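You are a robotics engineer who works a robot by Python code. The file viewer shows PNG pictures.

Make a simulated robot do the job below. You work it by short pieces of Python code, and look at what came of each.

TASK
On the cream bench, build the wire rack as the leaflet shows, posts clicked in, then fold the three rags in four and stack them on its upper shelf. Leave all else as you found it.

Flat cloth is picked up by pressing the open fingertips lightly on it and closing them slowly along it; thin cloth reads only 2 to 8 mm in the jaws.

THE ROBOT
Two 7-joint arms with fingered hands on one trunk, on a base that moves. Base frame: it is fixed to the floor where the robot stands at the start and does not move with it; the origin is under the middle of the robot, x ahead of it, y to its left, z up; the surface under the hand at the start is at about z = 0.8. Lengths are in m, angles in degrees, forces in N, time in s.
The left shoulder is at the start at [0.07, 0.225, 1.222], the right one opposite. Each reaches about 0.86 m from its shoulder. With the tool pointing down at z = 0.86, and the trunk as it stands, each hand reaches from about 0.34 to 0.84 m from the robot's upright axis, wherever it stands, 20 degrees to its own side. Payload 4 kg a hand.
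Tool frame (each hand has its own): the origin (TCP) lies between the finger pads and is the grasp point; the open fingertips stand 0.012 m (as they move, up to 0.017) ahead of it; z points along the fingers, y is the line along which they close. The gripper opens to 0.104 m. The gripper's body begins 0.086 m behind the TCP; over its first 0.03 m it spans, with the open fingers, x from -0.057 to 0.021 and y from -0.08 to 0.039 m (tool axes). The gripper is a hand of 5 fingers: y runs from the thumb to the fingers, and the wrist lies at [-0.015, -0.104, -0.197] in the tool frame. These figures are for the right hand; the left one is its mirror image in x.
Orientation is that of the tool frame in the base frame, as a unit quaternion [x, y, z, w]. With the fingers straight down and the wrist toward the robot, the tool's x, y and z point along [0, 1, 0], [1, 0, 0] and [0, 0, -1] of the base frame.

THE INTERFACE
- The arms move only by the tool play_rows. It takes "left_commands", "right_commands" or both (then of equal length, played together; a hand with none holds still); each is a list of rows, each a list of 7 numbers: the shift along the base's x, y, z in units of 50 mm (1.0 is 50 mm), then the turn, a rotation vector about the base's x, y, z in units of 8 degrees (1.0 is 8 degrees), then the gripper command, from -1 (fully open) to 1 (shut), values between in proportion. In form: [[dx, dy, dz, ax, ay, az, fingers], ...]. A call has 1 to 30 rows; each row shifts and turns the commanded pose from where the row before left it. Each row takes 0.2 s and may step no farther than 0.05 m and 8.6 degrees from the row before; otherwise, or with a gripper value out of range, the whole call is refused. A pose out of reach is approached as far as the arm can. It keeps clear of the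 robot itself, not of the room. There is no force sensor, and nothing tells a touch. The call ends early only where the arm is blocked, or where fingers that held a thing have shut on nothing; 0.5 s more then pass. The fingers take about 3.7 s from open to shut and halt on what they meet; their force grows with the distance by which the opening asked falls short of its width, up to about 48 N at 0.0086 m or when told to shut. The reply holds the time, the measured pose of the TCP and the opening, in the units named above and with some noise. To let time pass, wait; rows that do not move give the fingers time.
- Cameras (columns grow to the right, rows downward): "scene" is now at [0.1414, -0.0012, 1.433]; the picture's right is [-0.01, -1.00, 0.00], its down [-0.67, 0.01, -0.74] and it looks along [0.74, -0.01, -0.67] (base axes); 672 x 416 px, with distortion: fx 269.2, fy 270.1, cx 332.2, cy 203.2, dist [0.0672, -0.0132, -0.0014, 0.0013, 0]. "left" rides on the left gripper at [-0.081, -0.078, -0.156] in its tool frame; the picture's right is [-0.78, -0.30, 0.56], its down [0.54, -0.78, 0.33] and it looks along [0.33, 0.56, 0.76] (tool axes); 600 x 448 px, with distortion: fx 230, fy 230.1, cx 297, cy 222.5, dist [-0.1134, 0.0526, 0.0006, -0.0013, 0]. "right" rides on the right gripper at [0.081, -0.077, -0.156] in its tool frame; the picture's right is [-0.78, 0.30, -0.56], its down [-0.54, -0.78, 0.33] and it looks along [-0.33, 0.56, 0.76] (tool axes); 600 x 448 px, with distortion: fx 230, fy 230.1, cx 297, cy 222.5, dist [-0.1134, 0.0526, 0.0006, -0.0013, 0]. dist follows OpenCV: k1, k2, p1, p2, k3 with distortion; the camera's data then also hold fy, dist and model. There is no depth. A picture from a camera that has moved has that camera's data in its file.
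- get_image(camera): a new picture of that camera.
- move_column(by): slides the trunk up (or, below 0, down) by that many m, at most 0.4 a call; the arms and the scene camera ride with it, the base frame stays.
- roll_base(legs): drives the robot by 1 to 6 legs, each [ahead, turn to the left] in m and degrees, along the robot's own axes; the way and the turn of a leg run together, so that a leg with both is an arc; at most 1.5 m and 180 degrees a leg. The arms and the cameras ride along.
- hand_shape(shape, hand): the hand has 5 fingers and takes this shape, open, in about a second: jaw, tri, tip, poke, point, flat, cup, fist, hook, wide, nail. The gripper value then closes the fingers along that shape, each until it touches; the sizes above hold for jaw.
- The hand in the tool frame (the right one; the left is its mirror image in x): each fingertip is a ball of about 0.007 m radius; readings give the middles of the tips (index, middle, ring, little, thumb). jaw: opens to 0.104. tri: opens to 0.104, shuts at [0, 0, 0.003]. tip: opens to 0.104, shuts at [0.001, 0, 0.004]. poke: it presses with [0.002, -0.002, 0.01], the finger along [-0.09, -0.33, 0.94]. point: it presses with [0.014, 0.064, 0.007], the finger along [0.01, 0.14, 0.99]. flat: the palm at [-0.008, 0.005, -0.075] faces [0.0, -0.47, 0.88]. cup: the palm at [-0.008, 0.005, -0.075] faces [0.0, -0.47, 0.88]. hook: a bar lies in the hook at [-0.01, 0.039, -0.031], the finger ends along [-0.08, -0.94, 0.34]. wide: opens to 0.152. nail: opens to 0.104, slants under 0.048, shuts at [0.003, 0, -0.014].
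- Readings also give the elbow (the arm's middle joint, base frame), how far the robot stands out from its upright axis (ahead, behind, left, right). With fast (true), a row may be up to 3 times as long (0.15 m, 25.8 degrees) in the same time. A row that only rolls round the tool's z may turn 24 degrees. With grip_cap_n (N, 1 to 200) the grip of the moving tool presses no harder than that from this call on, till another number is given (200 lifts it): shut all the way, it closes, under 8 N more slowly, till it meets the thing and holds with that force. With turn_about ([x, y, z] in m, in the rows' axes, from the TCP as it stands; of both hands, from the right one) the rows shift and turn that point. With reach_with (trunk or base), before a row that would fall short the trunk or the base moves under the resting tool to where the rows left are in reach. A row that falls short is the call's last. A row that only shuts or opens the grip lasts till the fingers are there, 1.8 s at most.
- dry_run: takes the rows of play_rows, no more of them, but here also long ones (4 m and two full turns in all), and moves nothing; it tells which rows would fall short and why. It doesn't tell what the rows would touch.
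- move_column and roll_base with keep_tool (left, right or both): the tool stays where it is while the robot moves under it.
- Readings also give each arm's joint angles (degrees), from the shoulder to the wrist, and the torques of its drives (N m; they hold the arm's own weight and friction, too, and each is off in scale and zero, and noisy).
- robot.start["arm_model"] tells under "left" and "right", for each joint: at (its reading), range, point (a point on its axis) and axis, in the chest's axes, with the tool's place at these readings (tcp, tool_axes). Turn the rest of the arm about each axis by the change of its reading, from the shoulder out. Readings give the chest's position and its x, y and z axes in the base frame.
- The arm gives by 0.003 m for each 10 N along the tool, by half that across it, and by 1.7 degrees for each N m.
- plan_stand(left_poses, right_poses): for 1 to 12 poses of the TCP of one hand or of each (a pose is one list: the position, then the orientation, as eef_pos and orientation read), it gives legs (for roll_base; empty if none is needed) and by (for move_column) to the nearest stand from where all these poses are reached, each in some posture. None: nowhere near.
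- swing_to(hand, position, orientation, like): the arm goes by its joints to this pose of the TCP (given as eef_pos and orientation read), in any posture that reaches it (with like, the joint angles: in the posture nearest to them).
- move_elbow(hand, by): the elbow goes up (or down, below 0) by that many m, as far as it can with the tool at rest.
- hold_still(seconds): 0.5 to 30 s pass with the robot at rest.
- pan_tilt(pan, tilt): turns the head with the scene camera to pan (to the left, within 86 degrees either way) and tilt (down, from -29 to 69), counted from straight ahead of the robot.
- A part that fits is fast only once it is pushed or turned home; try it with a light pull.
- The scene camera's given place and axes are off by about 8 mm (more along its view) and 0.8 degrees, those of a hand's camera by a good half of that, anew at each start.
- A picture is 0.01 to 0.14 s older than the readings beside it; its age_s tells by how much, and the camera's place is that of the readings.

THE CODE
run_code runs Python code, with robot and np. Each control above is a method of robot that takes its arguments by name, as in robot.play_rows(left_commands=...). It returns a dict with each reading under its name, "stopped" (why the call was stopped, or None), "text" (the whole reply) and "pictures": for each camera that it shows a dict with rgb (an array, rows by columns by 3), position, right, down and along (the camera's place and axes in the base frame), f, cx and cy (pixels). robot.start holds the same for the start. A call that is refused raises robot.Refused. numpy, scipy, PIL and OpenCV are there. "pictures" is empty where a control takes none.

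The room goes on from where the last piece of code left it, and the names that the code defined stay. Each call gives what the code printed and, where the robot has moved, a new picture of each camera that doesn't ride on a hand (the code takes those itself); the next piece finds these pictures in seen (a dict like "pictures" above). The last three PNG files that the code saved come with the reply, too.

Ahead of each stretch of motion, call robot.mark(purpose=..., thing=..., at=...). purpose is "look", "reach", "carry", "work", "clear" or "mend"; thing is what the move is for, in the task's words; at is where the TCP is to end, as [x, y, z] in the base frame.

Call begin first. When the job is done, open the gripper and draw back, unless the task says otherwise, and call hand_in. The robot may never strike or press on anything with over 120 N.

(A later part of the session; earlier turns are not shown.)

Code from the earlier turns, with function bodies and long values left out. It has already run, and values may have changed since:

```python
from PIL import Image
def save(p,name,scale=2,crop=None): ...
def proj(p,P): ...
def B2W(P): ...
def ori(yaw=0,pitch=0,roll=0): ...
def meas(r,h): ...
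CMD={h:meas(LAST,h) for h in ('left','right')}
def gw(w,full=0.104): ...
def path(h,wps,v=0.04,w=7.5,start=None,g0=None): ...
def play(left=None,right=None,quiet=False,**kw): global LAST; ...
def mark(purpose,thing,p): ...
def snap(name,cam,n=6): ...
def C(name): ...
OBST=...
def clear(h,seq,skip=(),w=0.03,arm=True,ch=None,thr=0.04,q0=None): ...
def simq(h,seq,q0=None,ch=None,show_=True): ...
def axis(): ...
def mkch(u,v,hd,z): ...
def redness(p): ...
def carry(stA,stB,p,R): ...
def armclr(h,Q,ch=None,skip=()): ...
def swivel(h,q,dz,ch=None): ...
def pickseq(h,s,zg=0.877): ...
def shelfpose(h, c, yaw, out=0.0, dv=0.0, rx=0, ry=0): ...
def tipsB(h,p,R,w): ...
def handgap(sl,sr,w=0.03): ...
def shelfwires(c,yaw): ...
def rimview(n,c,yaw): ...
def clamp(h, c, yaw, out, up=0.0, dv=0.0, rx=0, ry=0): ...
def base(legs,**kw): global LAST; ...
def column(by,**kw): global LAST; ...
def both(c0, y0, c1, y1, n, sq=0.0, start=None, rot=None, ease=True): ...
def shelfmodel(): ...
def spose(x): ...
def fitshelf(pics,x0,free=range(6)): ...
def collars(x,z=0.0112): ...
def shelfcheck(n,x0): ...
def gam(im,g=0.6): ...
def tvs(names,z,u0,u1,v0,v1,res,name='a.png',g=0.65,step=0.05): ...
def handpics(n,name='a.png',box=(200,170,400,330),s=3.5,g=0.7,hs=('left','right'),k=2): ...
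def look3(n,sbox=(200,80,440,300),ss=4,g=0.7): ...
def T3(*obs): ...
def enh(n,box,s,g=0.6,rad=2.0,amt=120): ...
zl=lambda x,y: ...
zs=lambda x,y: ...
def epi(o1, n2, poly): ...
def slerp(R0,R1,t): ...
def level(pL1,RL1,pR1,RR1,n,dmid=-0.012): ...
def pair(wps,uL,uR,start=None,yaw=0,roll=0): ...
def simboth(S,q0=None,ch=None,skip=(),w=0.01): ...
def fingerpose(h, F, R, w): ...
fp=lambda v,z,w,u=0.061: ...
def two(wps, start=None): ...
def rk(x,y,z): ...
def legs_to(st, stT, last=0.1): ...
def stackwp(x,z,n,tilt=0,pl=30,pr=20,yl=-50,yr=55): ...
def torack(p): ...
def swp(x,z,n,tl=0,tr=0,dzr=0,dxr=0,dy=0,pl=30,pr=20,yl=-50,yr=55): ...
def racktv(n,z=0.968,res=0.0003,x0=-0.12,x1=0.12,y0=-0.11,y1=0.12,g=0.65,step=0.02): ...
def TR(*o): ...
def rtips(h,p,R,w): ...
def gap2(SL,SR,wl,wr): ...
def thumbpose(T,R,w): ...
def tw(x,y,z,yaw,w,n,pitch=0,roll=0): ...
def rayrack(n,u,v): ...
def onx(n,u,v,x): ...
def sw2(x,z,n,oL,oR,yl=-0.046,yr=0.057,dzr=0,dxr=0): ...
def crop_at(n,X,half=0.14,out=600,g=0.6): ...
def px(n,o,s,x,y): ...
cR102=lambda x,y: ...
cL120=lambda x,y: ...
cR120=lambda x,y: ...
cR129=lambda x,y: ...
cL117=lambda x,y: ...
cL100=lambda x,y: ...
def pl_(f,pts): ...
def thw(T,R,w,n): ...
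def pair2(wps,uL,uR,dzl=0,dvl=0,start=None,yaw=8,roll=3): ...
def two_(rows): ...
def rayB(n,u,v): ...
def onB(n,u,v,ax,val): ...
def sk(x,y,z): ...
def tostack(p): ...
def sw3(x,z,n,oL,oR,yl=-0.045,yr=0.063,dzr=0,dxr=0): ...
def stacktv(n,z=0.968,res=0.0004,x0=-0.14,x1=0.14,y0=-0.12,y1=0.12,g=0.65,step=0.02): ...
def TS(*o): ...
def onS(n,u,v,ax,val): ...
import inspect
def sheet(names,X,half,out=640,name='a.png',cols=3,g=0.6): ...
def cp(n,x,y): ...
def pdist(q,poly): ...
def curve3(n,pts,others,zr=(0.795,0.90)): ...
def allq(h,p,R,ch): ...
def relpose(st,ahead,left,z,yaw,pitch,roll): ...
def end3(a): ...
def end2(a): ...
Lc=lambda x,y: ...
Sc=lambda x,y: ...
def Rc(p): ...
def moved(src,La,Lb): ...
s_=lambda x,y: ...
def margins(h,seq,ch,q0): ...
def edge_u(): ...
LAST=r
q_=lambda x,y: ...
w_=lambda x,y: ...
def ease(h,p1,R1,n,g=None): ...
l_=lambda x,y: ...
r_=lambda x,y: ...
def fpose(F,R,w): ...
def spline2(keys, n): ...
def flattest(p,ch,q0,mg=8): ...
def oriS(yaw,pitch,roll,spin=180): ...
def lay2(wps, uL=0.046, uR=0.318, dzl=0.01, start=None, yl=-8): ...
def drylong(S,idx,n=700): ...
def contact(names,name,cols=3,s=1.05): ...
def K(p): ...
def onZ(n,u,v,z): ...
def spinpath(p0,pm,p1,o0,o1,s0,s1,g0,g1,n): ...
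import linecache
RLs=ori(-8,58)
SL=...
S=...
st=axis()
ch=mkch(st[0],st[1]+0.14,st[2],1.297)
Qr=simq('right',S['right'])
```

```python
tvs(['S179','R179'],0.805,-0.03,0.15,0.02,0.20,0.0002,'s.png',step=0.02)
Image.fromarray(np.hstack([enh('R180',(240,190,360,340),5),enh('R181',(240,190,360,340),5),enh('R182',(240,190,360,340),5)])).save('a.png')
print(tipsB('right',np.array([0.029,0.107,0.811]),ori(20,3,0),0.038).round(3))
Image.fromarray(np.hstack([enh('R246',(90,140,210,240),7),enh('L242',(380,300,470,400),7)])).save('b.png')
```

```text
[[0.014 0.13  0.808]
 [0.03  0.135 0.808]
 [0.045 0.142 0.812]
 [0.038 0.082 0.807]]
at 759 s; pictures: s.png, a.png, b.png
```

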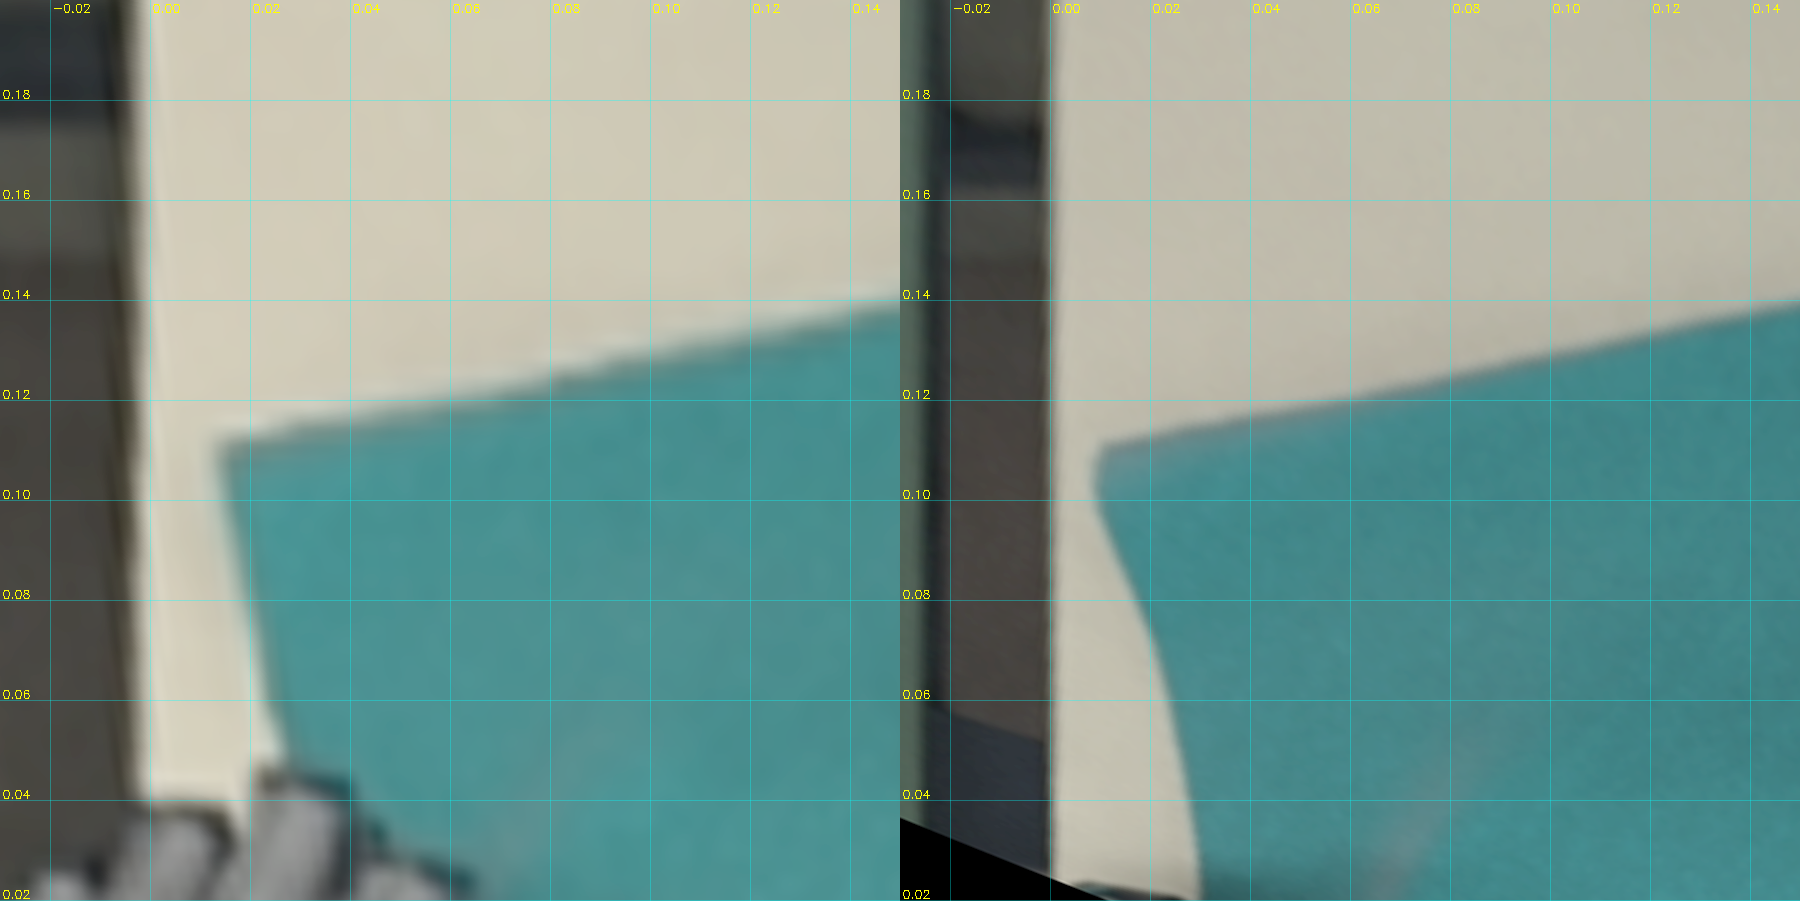

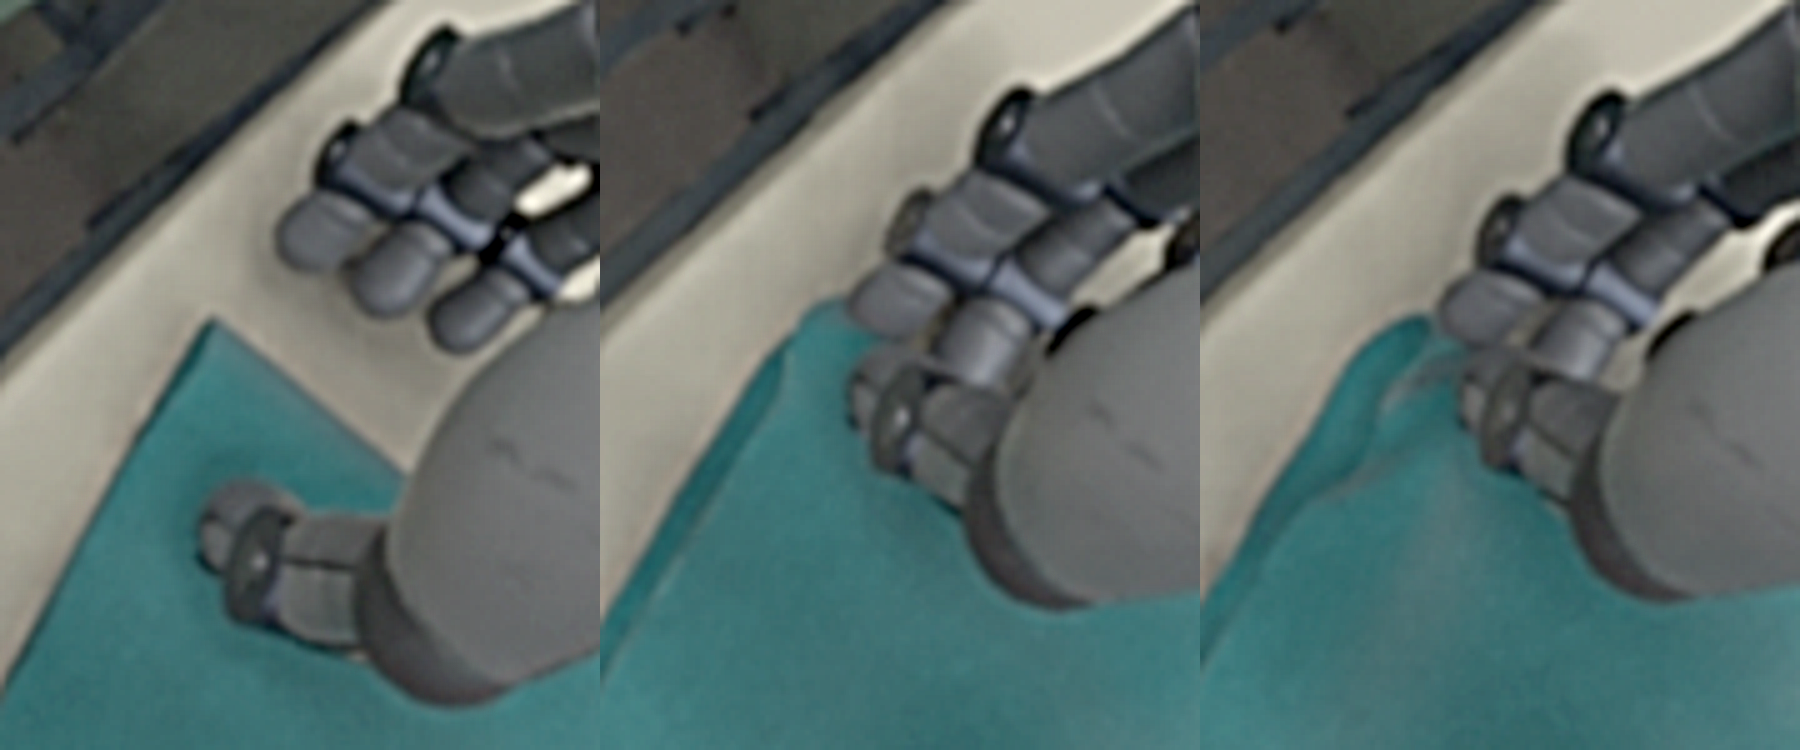

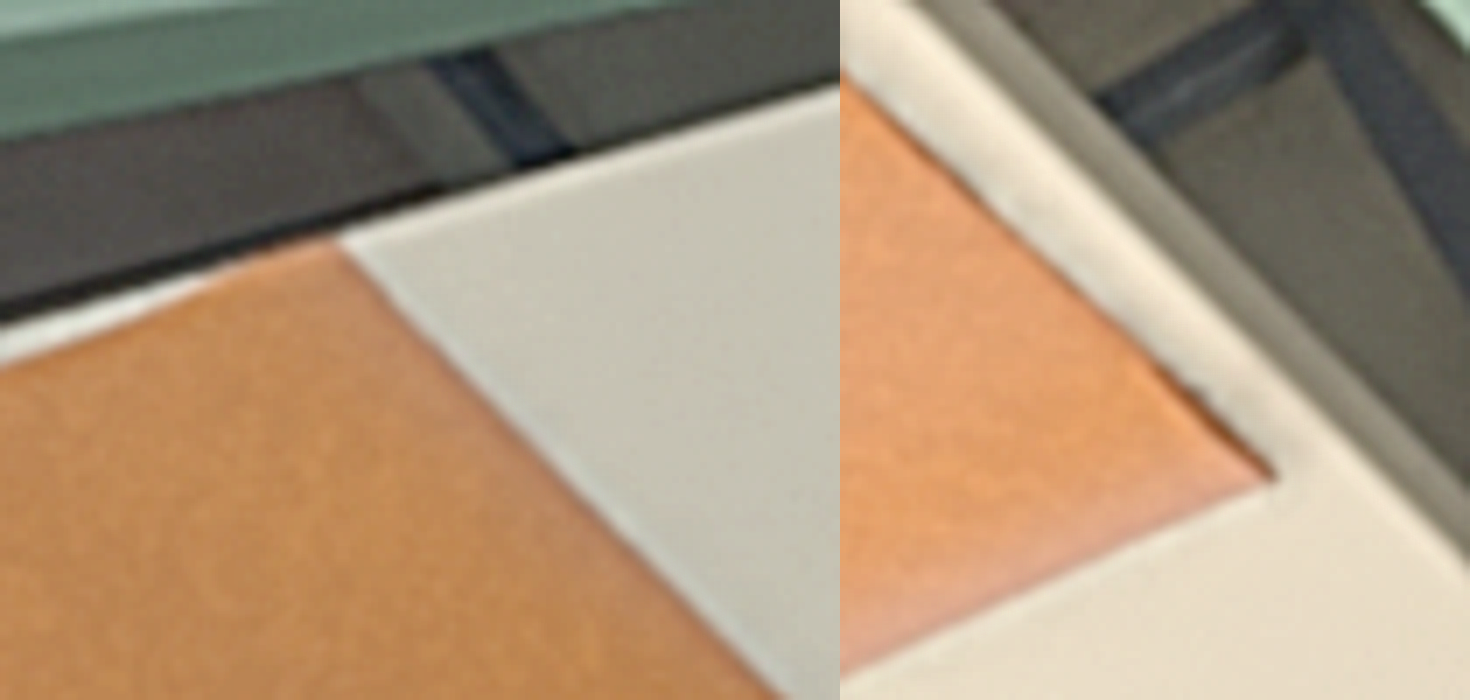

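```python
print(T3(('R246',138,174.3),('S246',*proj(C('S246'),B2W(np.array([0.003,0.130,0.805]))[None])[0])))
RRf=ori(14,3,0); pRf=np.array([0.021,0.124,0.8110]); print(tipsB('right',pRf,RRf,0.038).round(3).tolist())
SR=path('right',[dict(p=pRf+[0.03,0.003,0.04],R=RRf,g=gw(0.038),n=5),dict(p=pRf+[0,0,0.014],n=2),dict(p=pRf,n=2)])
print(gap2([(*CMD['left'],1)],SR,0.006,0.04)); Q=simq('right',SR); armclr('right',Q); clear('right',SR,arm=False,w=0.04)
```

```text
(array([0.0035, 0.1288, 0.8075]), [[-0.2, 0.2], [-0.0, -0.1]])
[[0.009, 0.148, 0.808], [0.025, 0.152, 0.808], [0.041, 0.157, 0.812], [0.027, 0.098, 0.807]]
[(0.139, 9, 79), (0.119, 9, 79), (0.098, 4, 74), (0.079, 4, 74), (0.063, 21, 74), (0.053, 21, 74), (0.047, 21, 74), (0.047, 20, 74), (0.046, 20, 74)]
q end [  64.   -8. -111.   59.   28.  -52.   88.] max step 8.0 min margin 15.0 joint 2 err 0.0 elbow [ 0.32 -0.07  1.15]
arm clearance {}
clearance (m,row,sphere of 84): {'bench': (-0.0014, 8, 68)} q end
at 759 s; pictures: none, as the robot has not moved
```

```python
r=play(right=SR); snap('R247','right',3); snap('L247','left',2)
Image.fromarray(np.hstack([enh('R247',(240,190,360,340),6),enh('L247',(250,170,370,290),7.5)])).save('a.png')
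```

```text
t 761.1 stopped None
  right p [0.0211 0.1264 0.8146] err mm [0.1 2.4 3.6] ypr [13.9  3.3  0.1] w 0.0376 q [57.8, -6.5, -99.9, 59.1, 21.4, -55.1, 80.3]
at 761 s; pictures: scene, a.png
```

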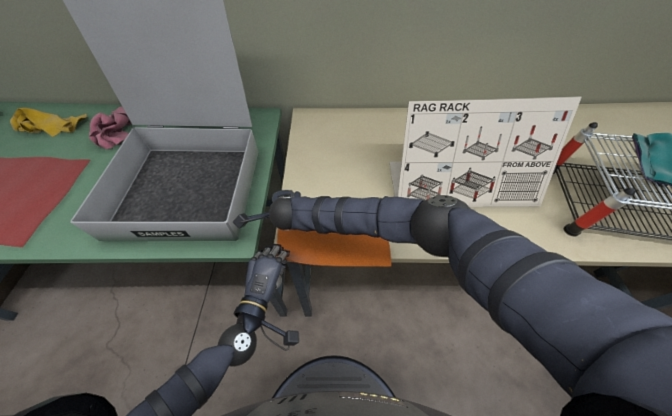

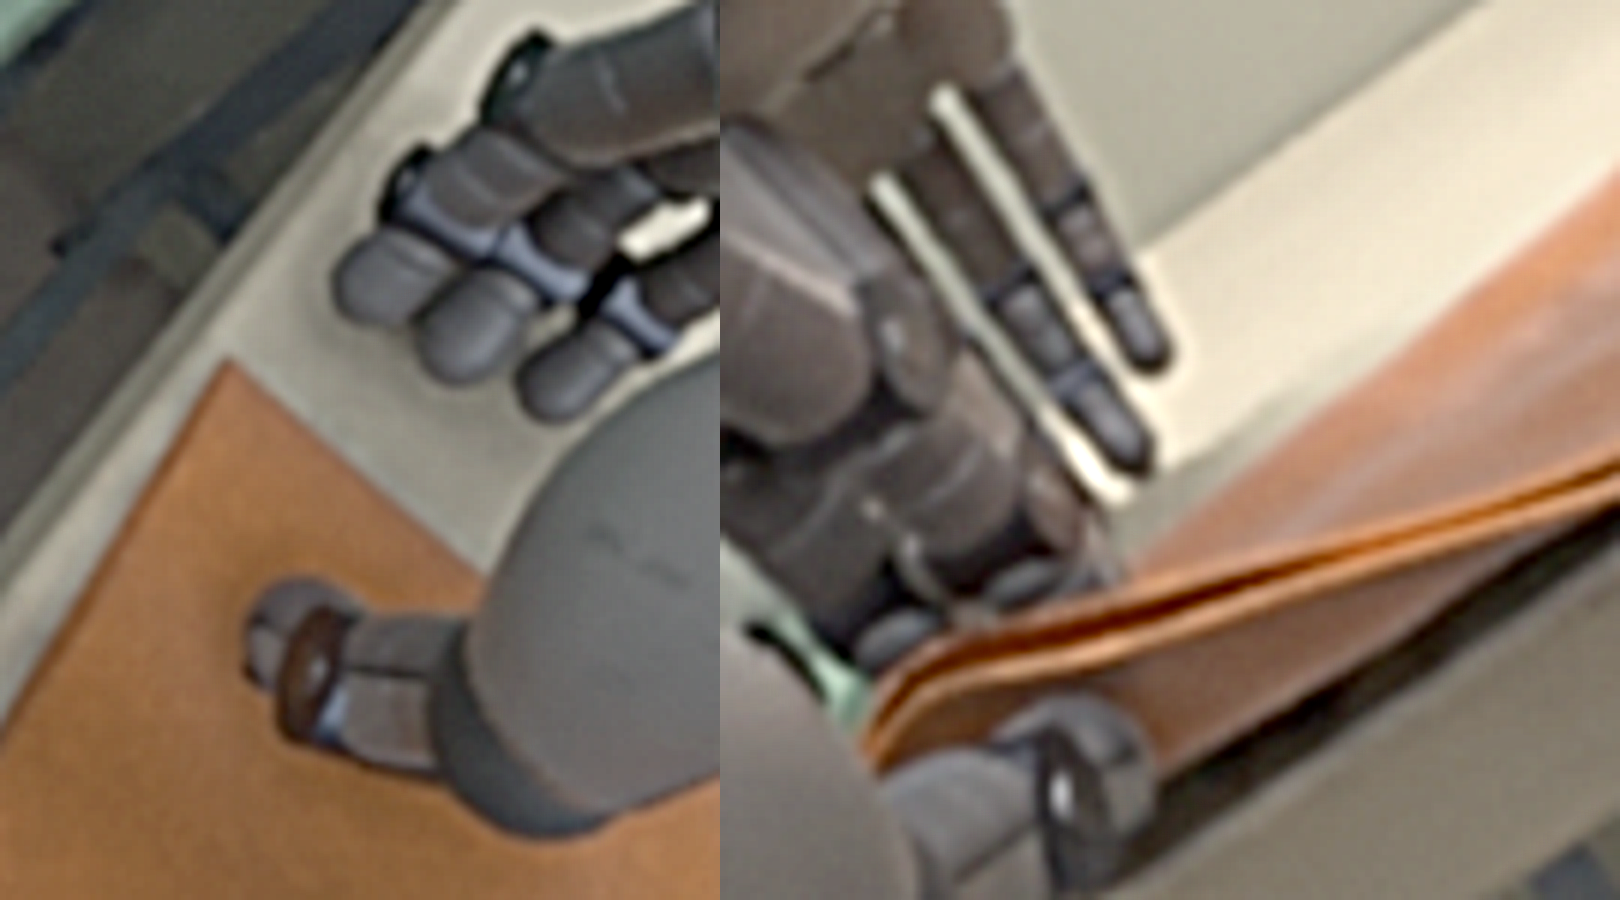

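```python
T0=tipsB('right',*CMD['right'],0.038)[3]; T0[2]=0.8090
W=[thw(T0,ori(14,-3,0),0.032,2),thw(T0+[-0.001,0.001,0],ori(14,-5,0),0.018,4),thw(T0+[-0.002,0.003,0.0005],ori(14,-4,0),0.006,4),dict(g=1,gnow=True,n=2)]
SR=path('right',W)
r=play(right=SR,grip_cap_n=20); snap('R248','right',3); snap('L248','left',2)
Image.fromarray(np.hstack([enh('R248',(240,190,360,340),6),enh('L248',(250,170,370,290),7.5)])).save('a.png')
```

```text
STOPPED time: 765.4
t 765.4 stopped stopped in row 12 (right hand): the held thing left the tool; the commanded pose is now the measured one
  right p [0.0233 0.114  0.8133] err mm [0. 0. 0.] ypr [13.8 -3.9 -0.1] w 0.0 q [56.7, -7.1, -94.6, 57.5, 28.6, -58.0, 70.7]
at 766 s; pictures: scene, a.png
```

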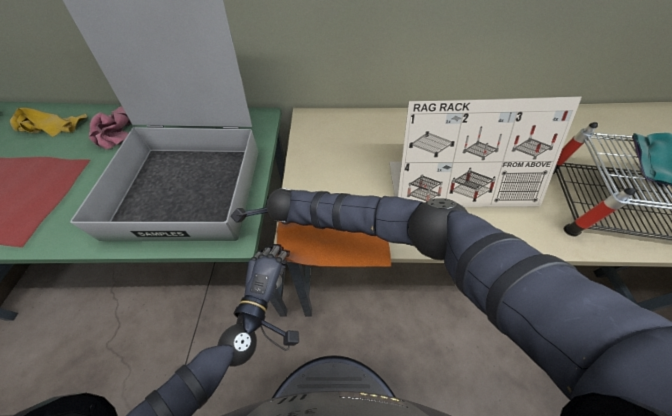

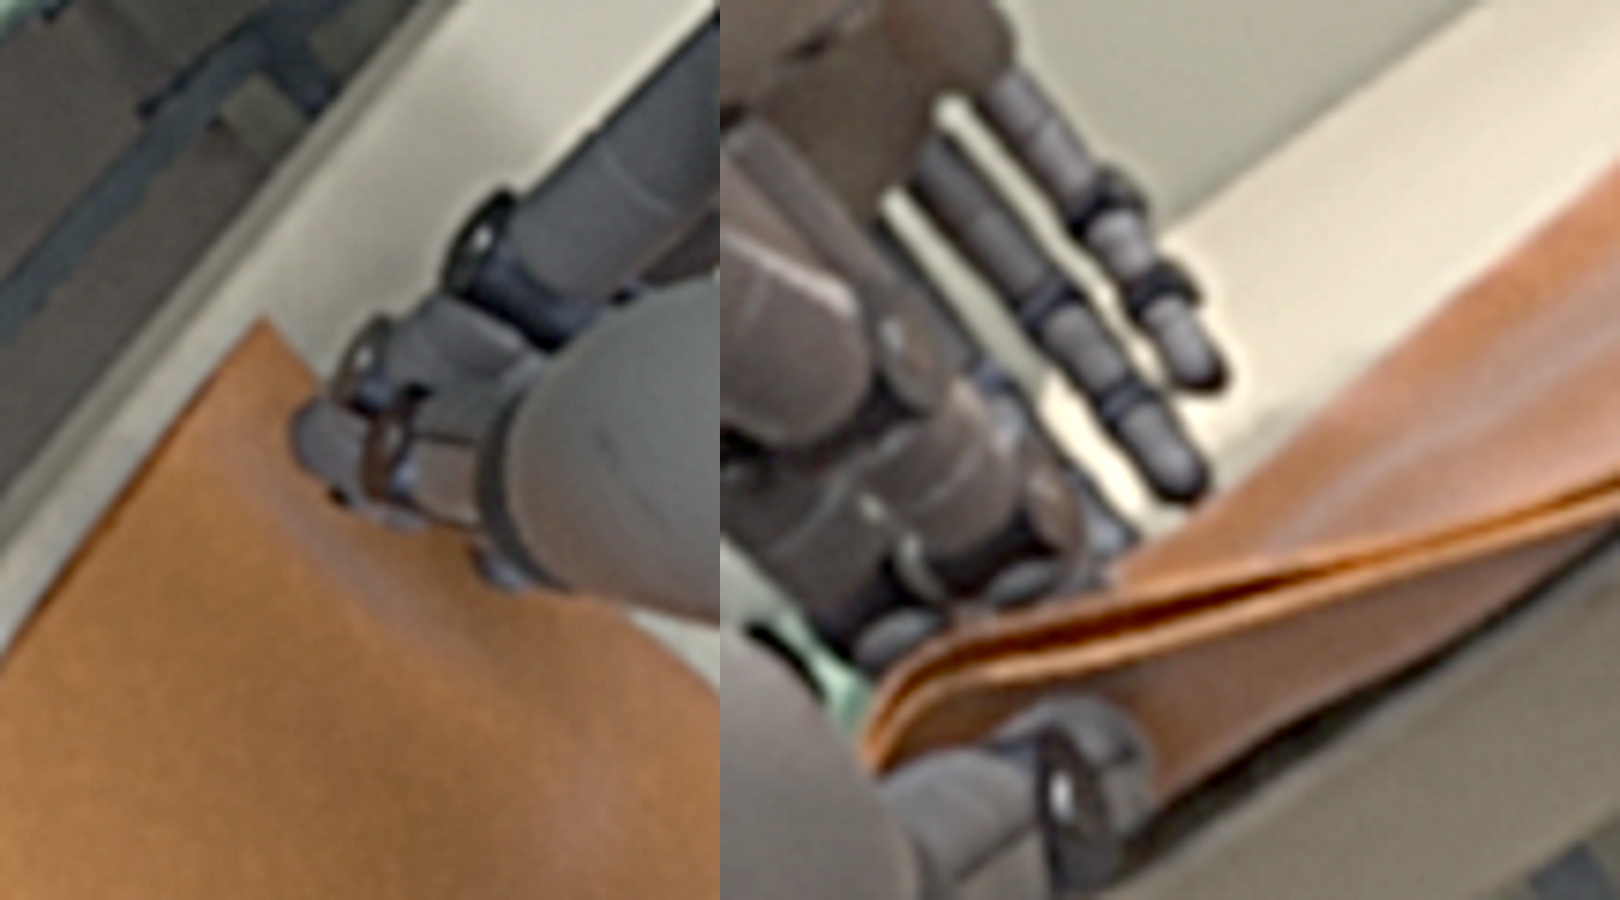

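```python
print('green near corner',T3(('S243',230+195/6,120+572/6),('L242',404,230),('L241',374,189),('L240',353.5,162.5)))
print('green far corner',T3(('R246',304,111),('R243',273,110.5),('L235',524,314.5),('L239',506,300)))
print('bench near corner',T3(('L242',361.5,261),('L241',327,223),('L240',314,201),('L235',238.5,86)))
print('bench far corner',T3(('R246',317,125),('R243',285,121),('L235',495,327),('L239',477,314.5)))
print('crease corner now',onZ('R248',240+263/6,190+320/6,0.806),'before',onZ('R247',240+228/6,190+357/6,0.806))
tvs(['R247','R248'],0.80,-0.10,0.08,0.04,0.22,0.0002,'s.png',step=0.02)
```

```text
green near corner (array([-0.0547,  0.0122,  0.7829]), [[-0.9, 1.4], [2.6, 3.9], [-1.7, 0.0], [0.0, 1.8]])
green far corner (array([-0.0579,  0.6772,  0.7971]), [[-0.1, -0.1], [-0.0, 0.1], [-0.1, -0.1], [0.2, 0.4]])
bench near corner (array([-0.0036,  0.0078,  0.7829]), [[-1.0, 2.2], [-0.2, -0.1], [-1.7, -1.4], [2.0, -0.5]])
bench far corner (array([0.0001, 0.6775, 0.7982]), [[-0.1, -0.1], [-0.6, 0.2], [0.0, 0.8], [0.2, 0.6]])
crease corner now [0.0037 0.1225 0.806 ] before [0.0011 0.129  0.806 ]
at 766 s; pictures: s.png
```

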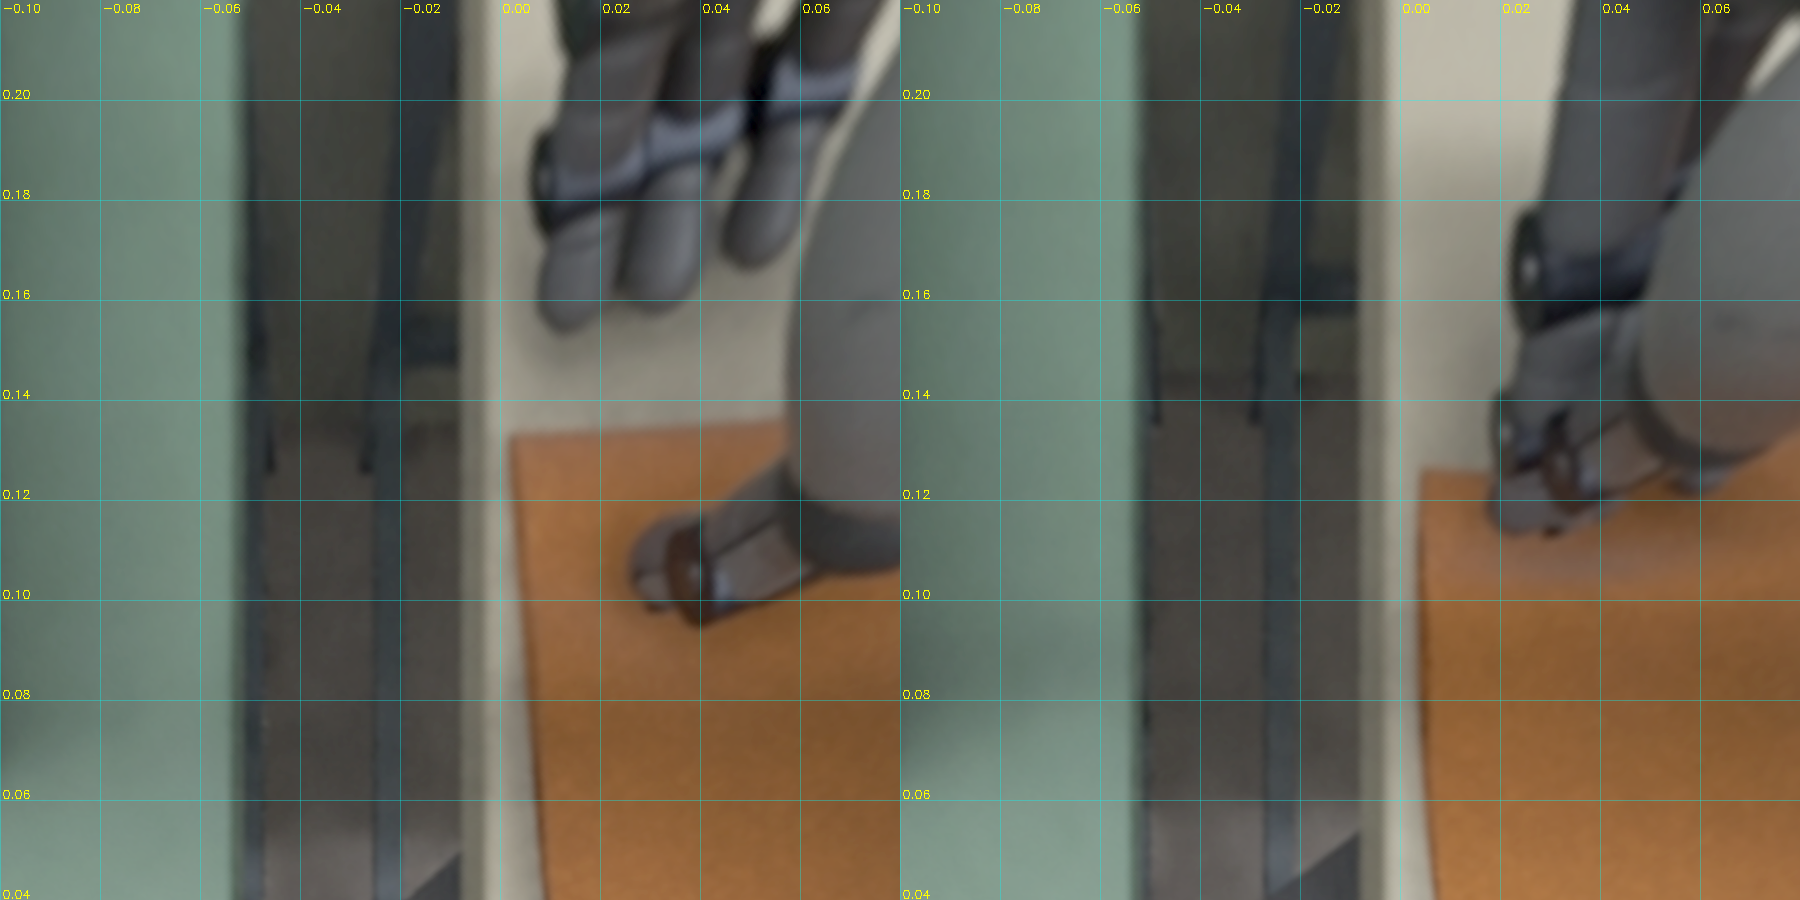

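```python
def boxd(P,lo,hi):
    d=np.maximum(np.maximum(np.array(lo)-P,P-np.array(hi)),0); return np.linalg.norm(d,axis=1)
OBST['green']=lambda P: boxd(P,[-1.5,0.005,0.778],[-0.052,0.68,0.80])
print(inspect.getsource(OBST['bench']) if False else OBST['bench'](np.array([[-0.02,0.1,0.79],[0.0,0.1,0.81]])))
pL,RL=CMD['left']; pR,RR=CMD['right']
D=two([(pL+[-0.020,0,0],RL,pR+[-0.020,0,0],RR,4)])
Rs=ori(88,-14,-8); w0=0.058
pS0=fingerpose('right',[-0.028,0.102,0.7945],Rs,w0); print(pS0.round(4),tipsB('right',pS0,Rs,w0).round(4))
SR=path('right',[dict(p=pR+[-0.018,0.003,0.018],R=ori(20,-5,0),g=gw(0.012),n=2),dict(p=pS0+[0,0,0.028],R=Rs,g=gw(w0),n=10),dict(p=pS0,n=3)],start=D['right'][-1][:2])
Q=simq('right',D['right']+SR); print(Q[::3].round(0)); armclr('right',Q); clear('right',SR[2:],arm=False,w=w0)
print(gap2(D['left'][-1:],SR,0.006,0.05))
print(drylong({'right':D['right']+SR},[3,5,10,15,18],100))
```

```text
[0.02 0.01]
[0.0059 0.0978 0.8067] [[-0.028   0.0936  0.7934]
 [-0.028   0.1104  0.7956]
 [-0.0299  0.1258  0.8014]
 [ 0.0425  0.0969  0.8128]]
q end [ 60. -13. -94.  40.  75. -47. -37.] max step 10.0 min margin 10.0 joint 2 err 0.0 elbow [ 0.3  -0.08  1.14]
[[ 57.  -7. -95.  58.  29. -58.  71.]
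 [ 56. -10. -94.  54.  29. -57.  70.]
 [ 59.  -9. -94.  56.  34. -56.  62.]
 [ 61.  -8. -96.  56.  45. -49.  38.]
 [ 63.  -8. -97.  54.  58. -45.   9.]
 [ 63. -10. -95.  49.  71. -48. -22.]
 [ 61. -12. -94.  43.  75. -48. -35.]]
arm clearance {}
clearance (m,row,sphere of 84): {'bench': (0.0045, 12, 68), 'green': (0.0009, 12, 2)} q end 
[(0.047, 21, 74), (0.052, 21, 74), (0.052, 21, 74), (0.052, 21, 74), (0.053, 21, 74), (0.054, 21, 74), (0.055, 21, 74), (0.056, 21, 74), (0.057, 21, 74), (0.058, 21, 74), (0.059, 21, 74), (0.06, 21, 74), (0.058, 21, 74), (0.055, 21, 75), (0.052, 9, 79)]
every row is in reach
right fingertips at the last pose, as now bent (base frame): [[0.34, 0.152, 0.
at 768 s; pictures: scene
```

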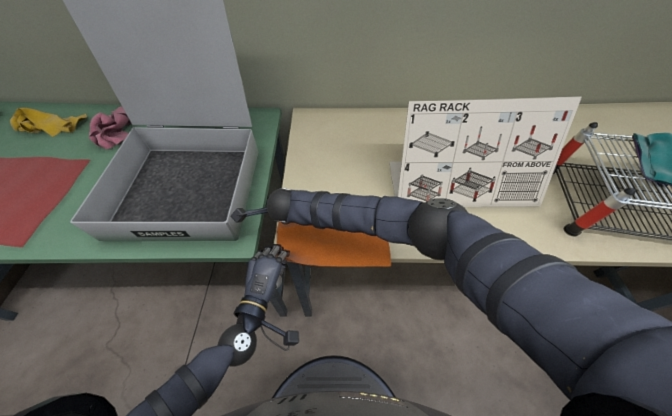

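```python
mark('mend','orange rag',pS0)
play(left=D['left'],right=D['right']+SR[:12])
snap('R249','right',4); snap('L249','left',3); snap('S249','scene',3)
save(gam(C('R249')['rgb'],0.7),'r.png',5,(180,150,420,370))
tvs(['S249','R249'],0.803,-0.08,0.10,0.0,0.18,0.0002,'s.png',step=0.02)
```

```text
t 772.1 stopped None
  left p [ 0.0136 -0.004   0.8235] err mm [-0.1  0.2  0.2] ypr [-12.   46.4   0.1] w 0.0065 q [-18.4, 30.7, -35.0, 101.0, 76.8, 29.7, -56.8]
  right p [0.0058 0.0975 0.8344] err mm [-0.1 -0.3 -0.3] ypr [ 88.2 -13.9  -8. ] w 0.0578 q [62.1, -10.4, -92.9, 47.2, 73.3, -49.8, -32.6]
at 772 s; pictures: scene, r.png, s.png
```

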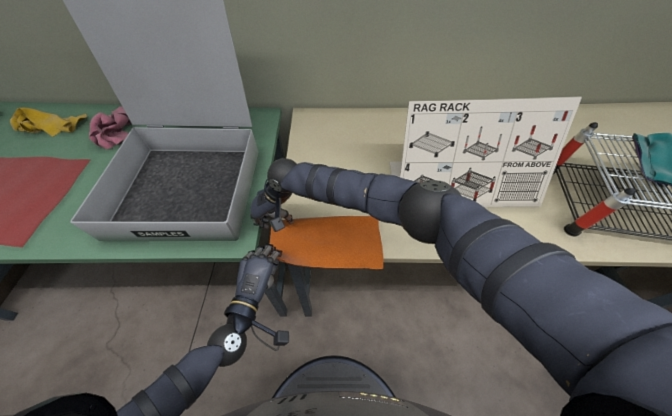

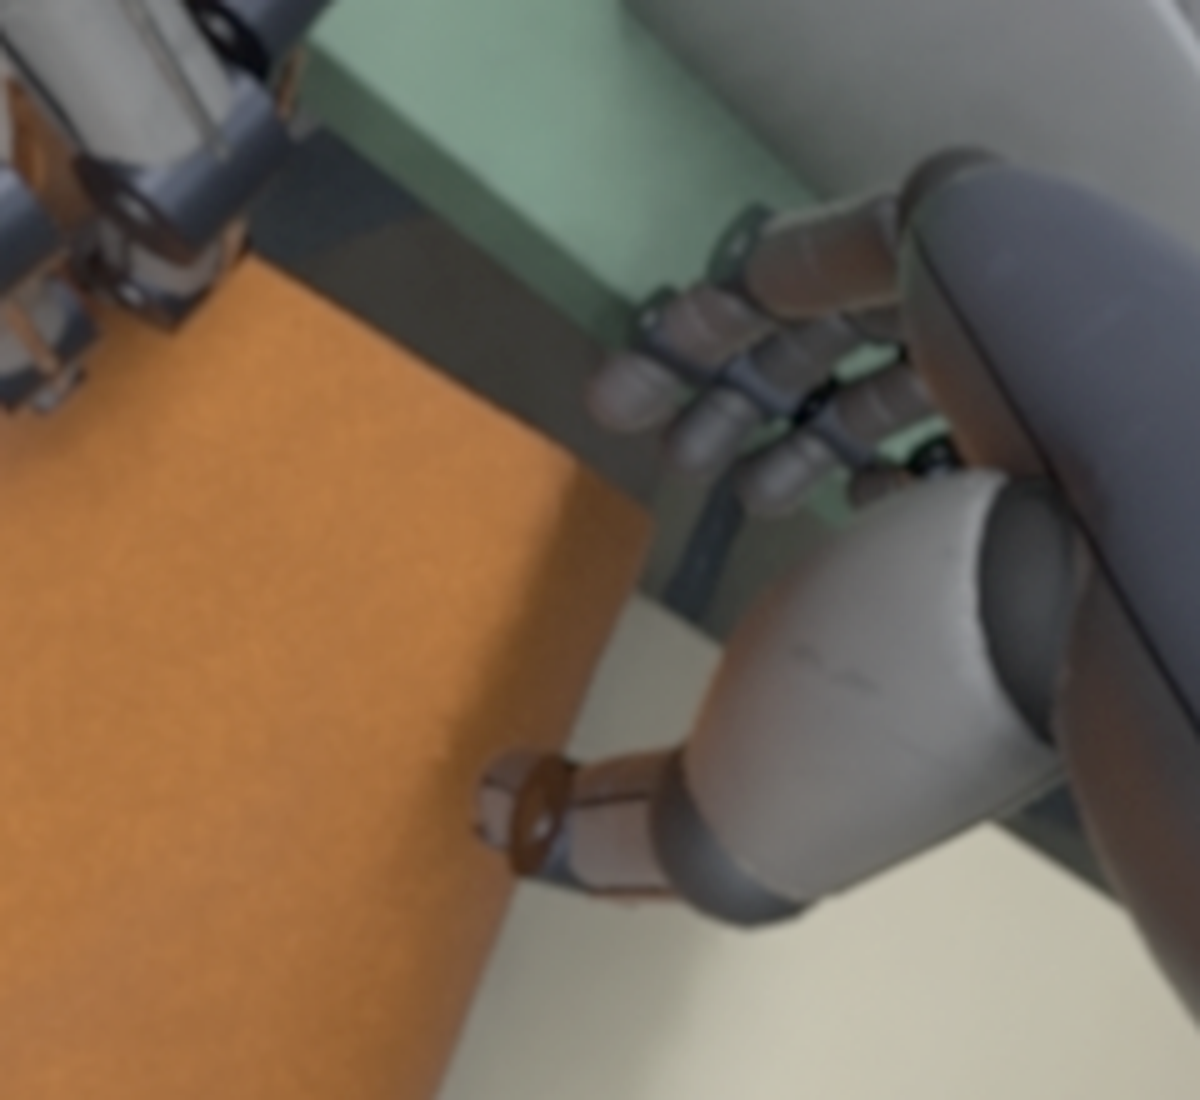

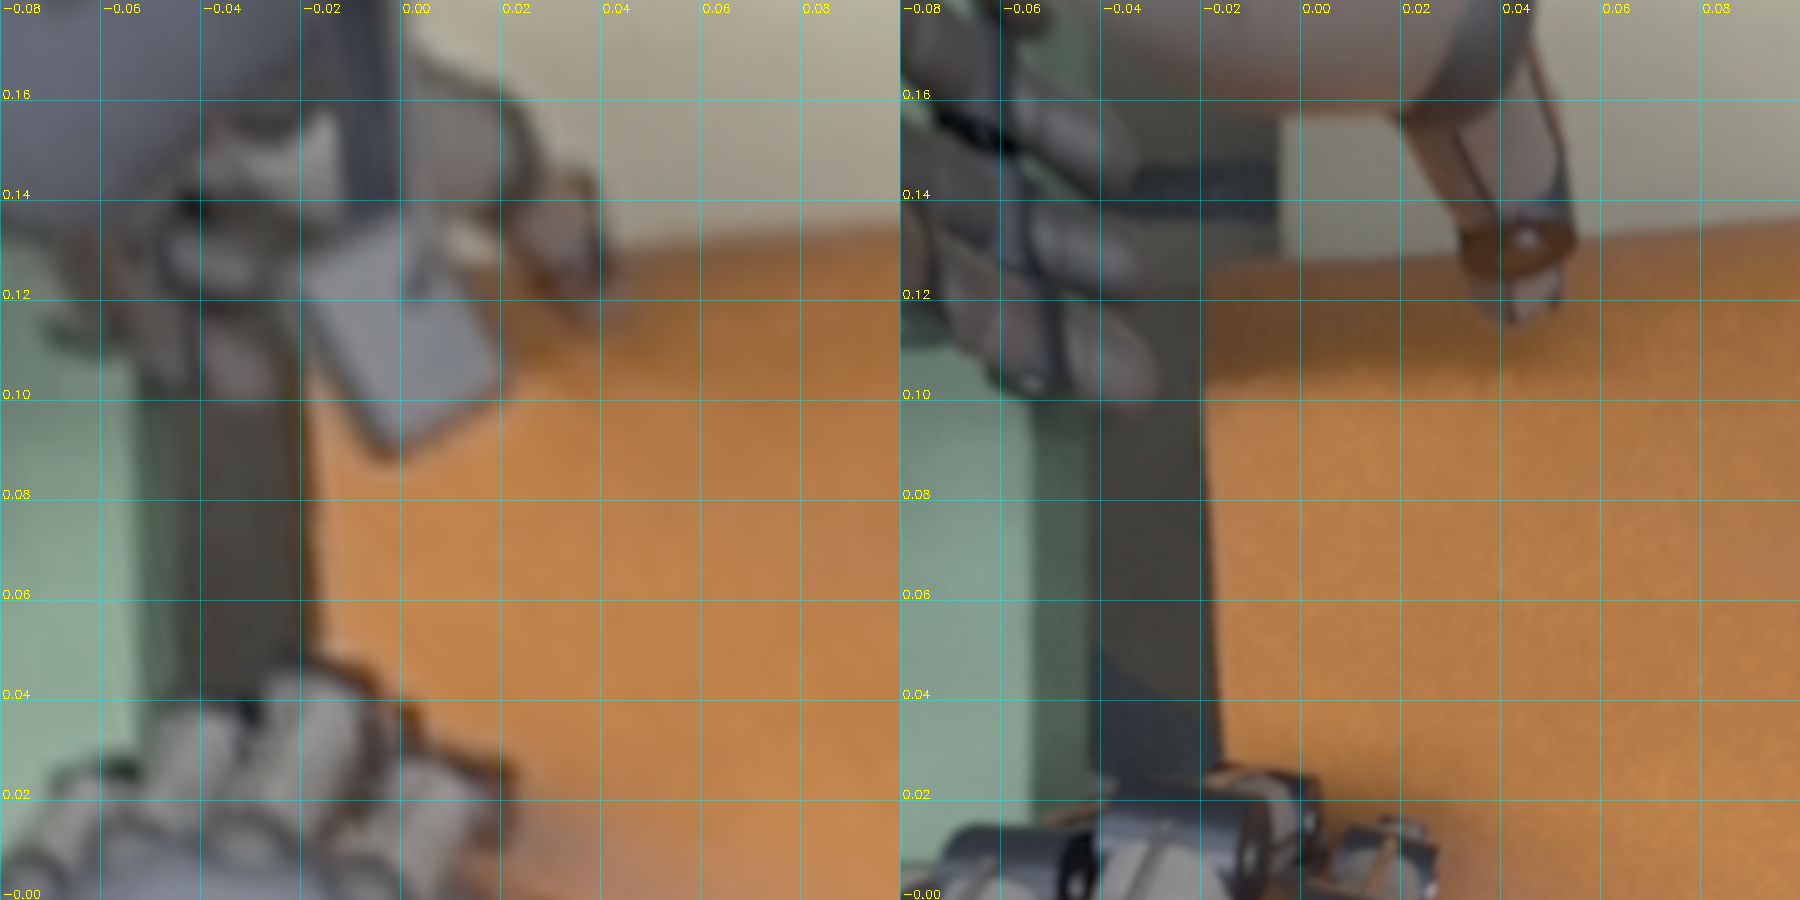

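```python
pR,RR=meas(LAST,'right')
def toolpt(n,u,v,x,pose):
    o,d=rayB(n,u,v); p,R=pose; a=R.inv().apply(o-p); b=R.inv().apply(d); t=a+b*(x-a[0])/b[0]; return t.round(4),(p+R.apply(t)).round(4)
for nm,(x,y),xx in (('tip',(622,395),0.006),('dip hub',(655,320),0.0135),('pip hub',(738,245),0.0145),('tip outer edge',(610,362),0.008),('dip outer',(660,290),0.0135),('pip outer',(735,208),0.0145),('thumb',(510,800),0.0)):
    print(nm,toolpt('R249',180+x/5,150+y/5,xx,(pR,RR)))
print(T3(('R249',180+655/5,150+515/5),('S249',*proj(C('S249'),B2W(np.array([-0.019,0.126,0.803]))[None])[0])))
save(gam(C('L249')['rgb'],0.7),'l.png',6,(200,150,400,320))
```

```text
tip (array([ 0.006 ,  0.0331, -0.0007]), array([-0.0264,  0.0924,  0.8263]))
dip hub (array([ 0.0135,  0.0369, -0.0184]), array([-0.0344,  0.0828,  0.8413]))
pip hub (array([ 0.0145,  0.0417, -0.0392]), array([-0.0441,  0.0792,  0.8601]))
tip outer edge (array([0.008 , 0.0416, 0.0047]), array([-0.0333,  0.0914,  0.8188]))
dip outer (array([ 0.0135,  0.0447, -0.0164]), array([-0.0415,  0.0833,  0.8376]))
pip outer (array([ 0.0145,  0.0527, -0.0347]), array([-0.0537,  0.0801,  0.8531]))
thumb (array([ 0.    , -0.0387,  0.0015]), array([0.0437, 0.0965, 0.8423]))
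(array([-0.0181,  0.1237,  0.8066]), [[0.0, 0.1], [-0.0, 0.0]])
at 772 s; pictures: l.png
```

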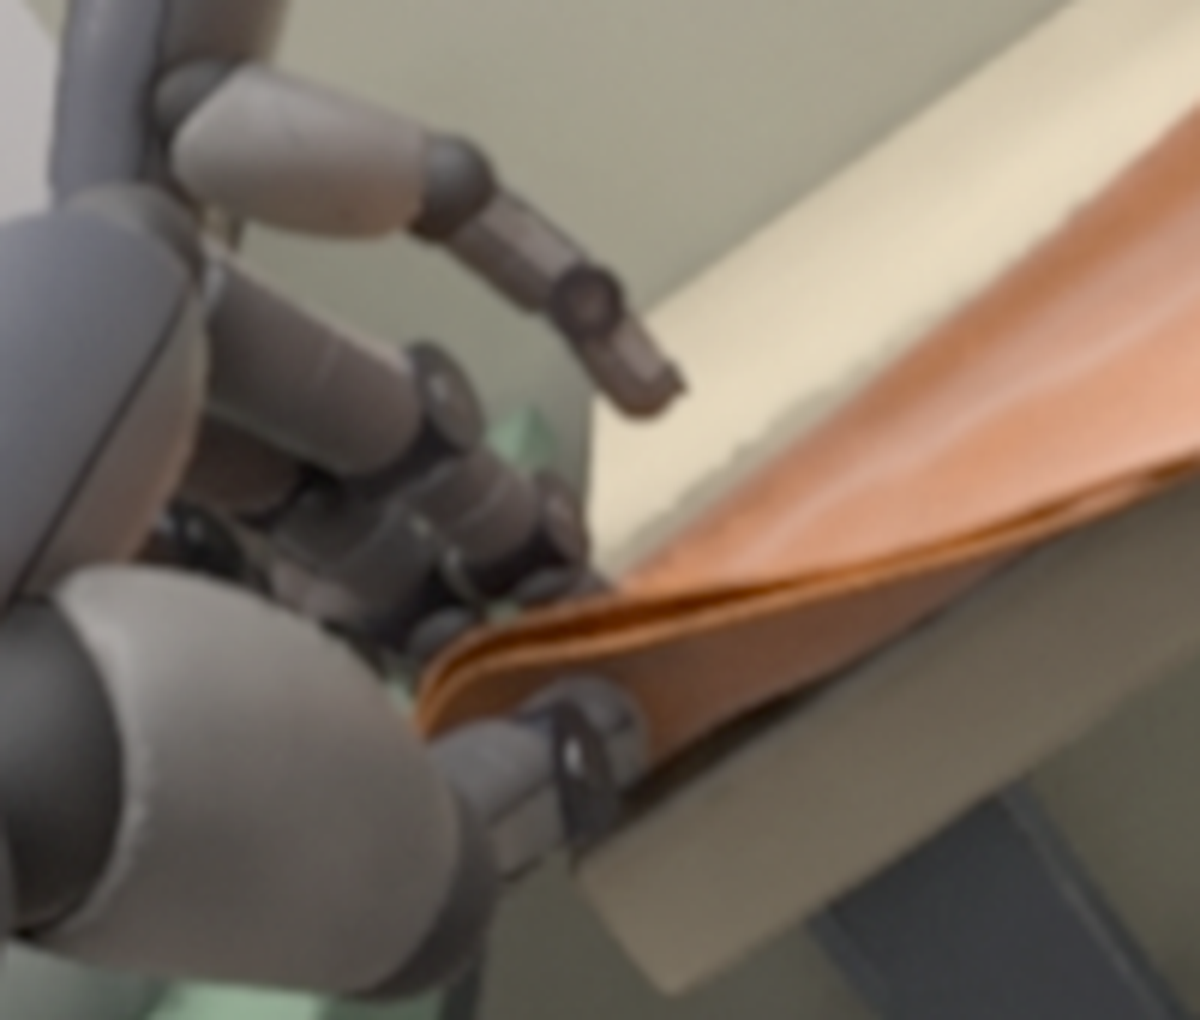

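```python
def scoop(Fu,Fz,Tu,Tz,v=0.108,n=3,roll=-6):
    d=np.hypot(Tu-Fu,Tz-Fz); w=d-0.015; pt=-np.degrees(np.arctan2(Tz-Fz,Tu-Fu))+np.degrees(0.001/d); R=ori(88,pt,roll)
    return dict(p=fingerpose('right',[Fu,v,Fz],R,w),R=R,g=gw(w),n=n),w
W=[scoop(-0.031,0.812,0.041,0.832,n=1),scoop(-0.031,0.793,0.040,0.8135,n=2),scoop(-0.016,0.7935,0.026,0.8135,n=5)]
for d,w in W: print(round(w,4),tipsB('right',d['p'],d['R'],w).round(4).tolist())
SR=path('right',[d for d,w in W]); Q=simq('right',SR); print(min(gap2([(*CMD['left'],1)],SR,0.006,0.04)))
r=play(right=SR)
snap('R250','right',4); snap('S250','scene',3)
Image.fromarray(np.hstack([enh('R250',(230,180,370,330),6),enh('S250',(240,185,315,260),12)])).save('a.png')
```

```text
0.0597 [[-0.0311, 0.0995, 0.8111], [-0.0309, 0.1165, 0.8129], [-0.0328, 0.132, 0.8181], [0.0409, 0.1029, 0.8317]]
0.0589 [[-0.0311, 0.0995, 0.7921], [-0.0309, 0.1165, 0.7939], [-0.0329, 0.132, 0.799], [0.0399, 0.1029, 0.8132]]
0.0315 [[-0.0159, 0.0995, 0.7927], [-0.0161, 0.1165, 0.7943], [-0.0188, 0.1321, 0.7991], [0.026, 0.1039, 0.8133]]
q end [ 59. -23. -90.  25.  70. -53. -41.] max step 10.0 min margin 0.0 joint 2 err 0.0077 elbow [ 0.24 -0.1   1.14]
(0.057, 9, 79)
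t 774.2 stopped None
  right p [0.0023 0.1036 0.8068] err mm [-0.8 -0.8  0.6] ypr [ 88.3 -15.4  -5.7] w 0.0251 q [59.1, -18.3, -90.2, 29.6, 77.6, -49.9, -44.1]
at 775 s; pictures: scene, a.png
```

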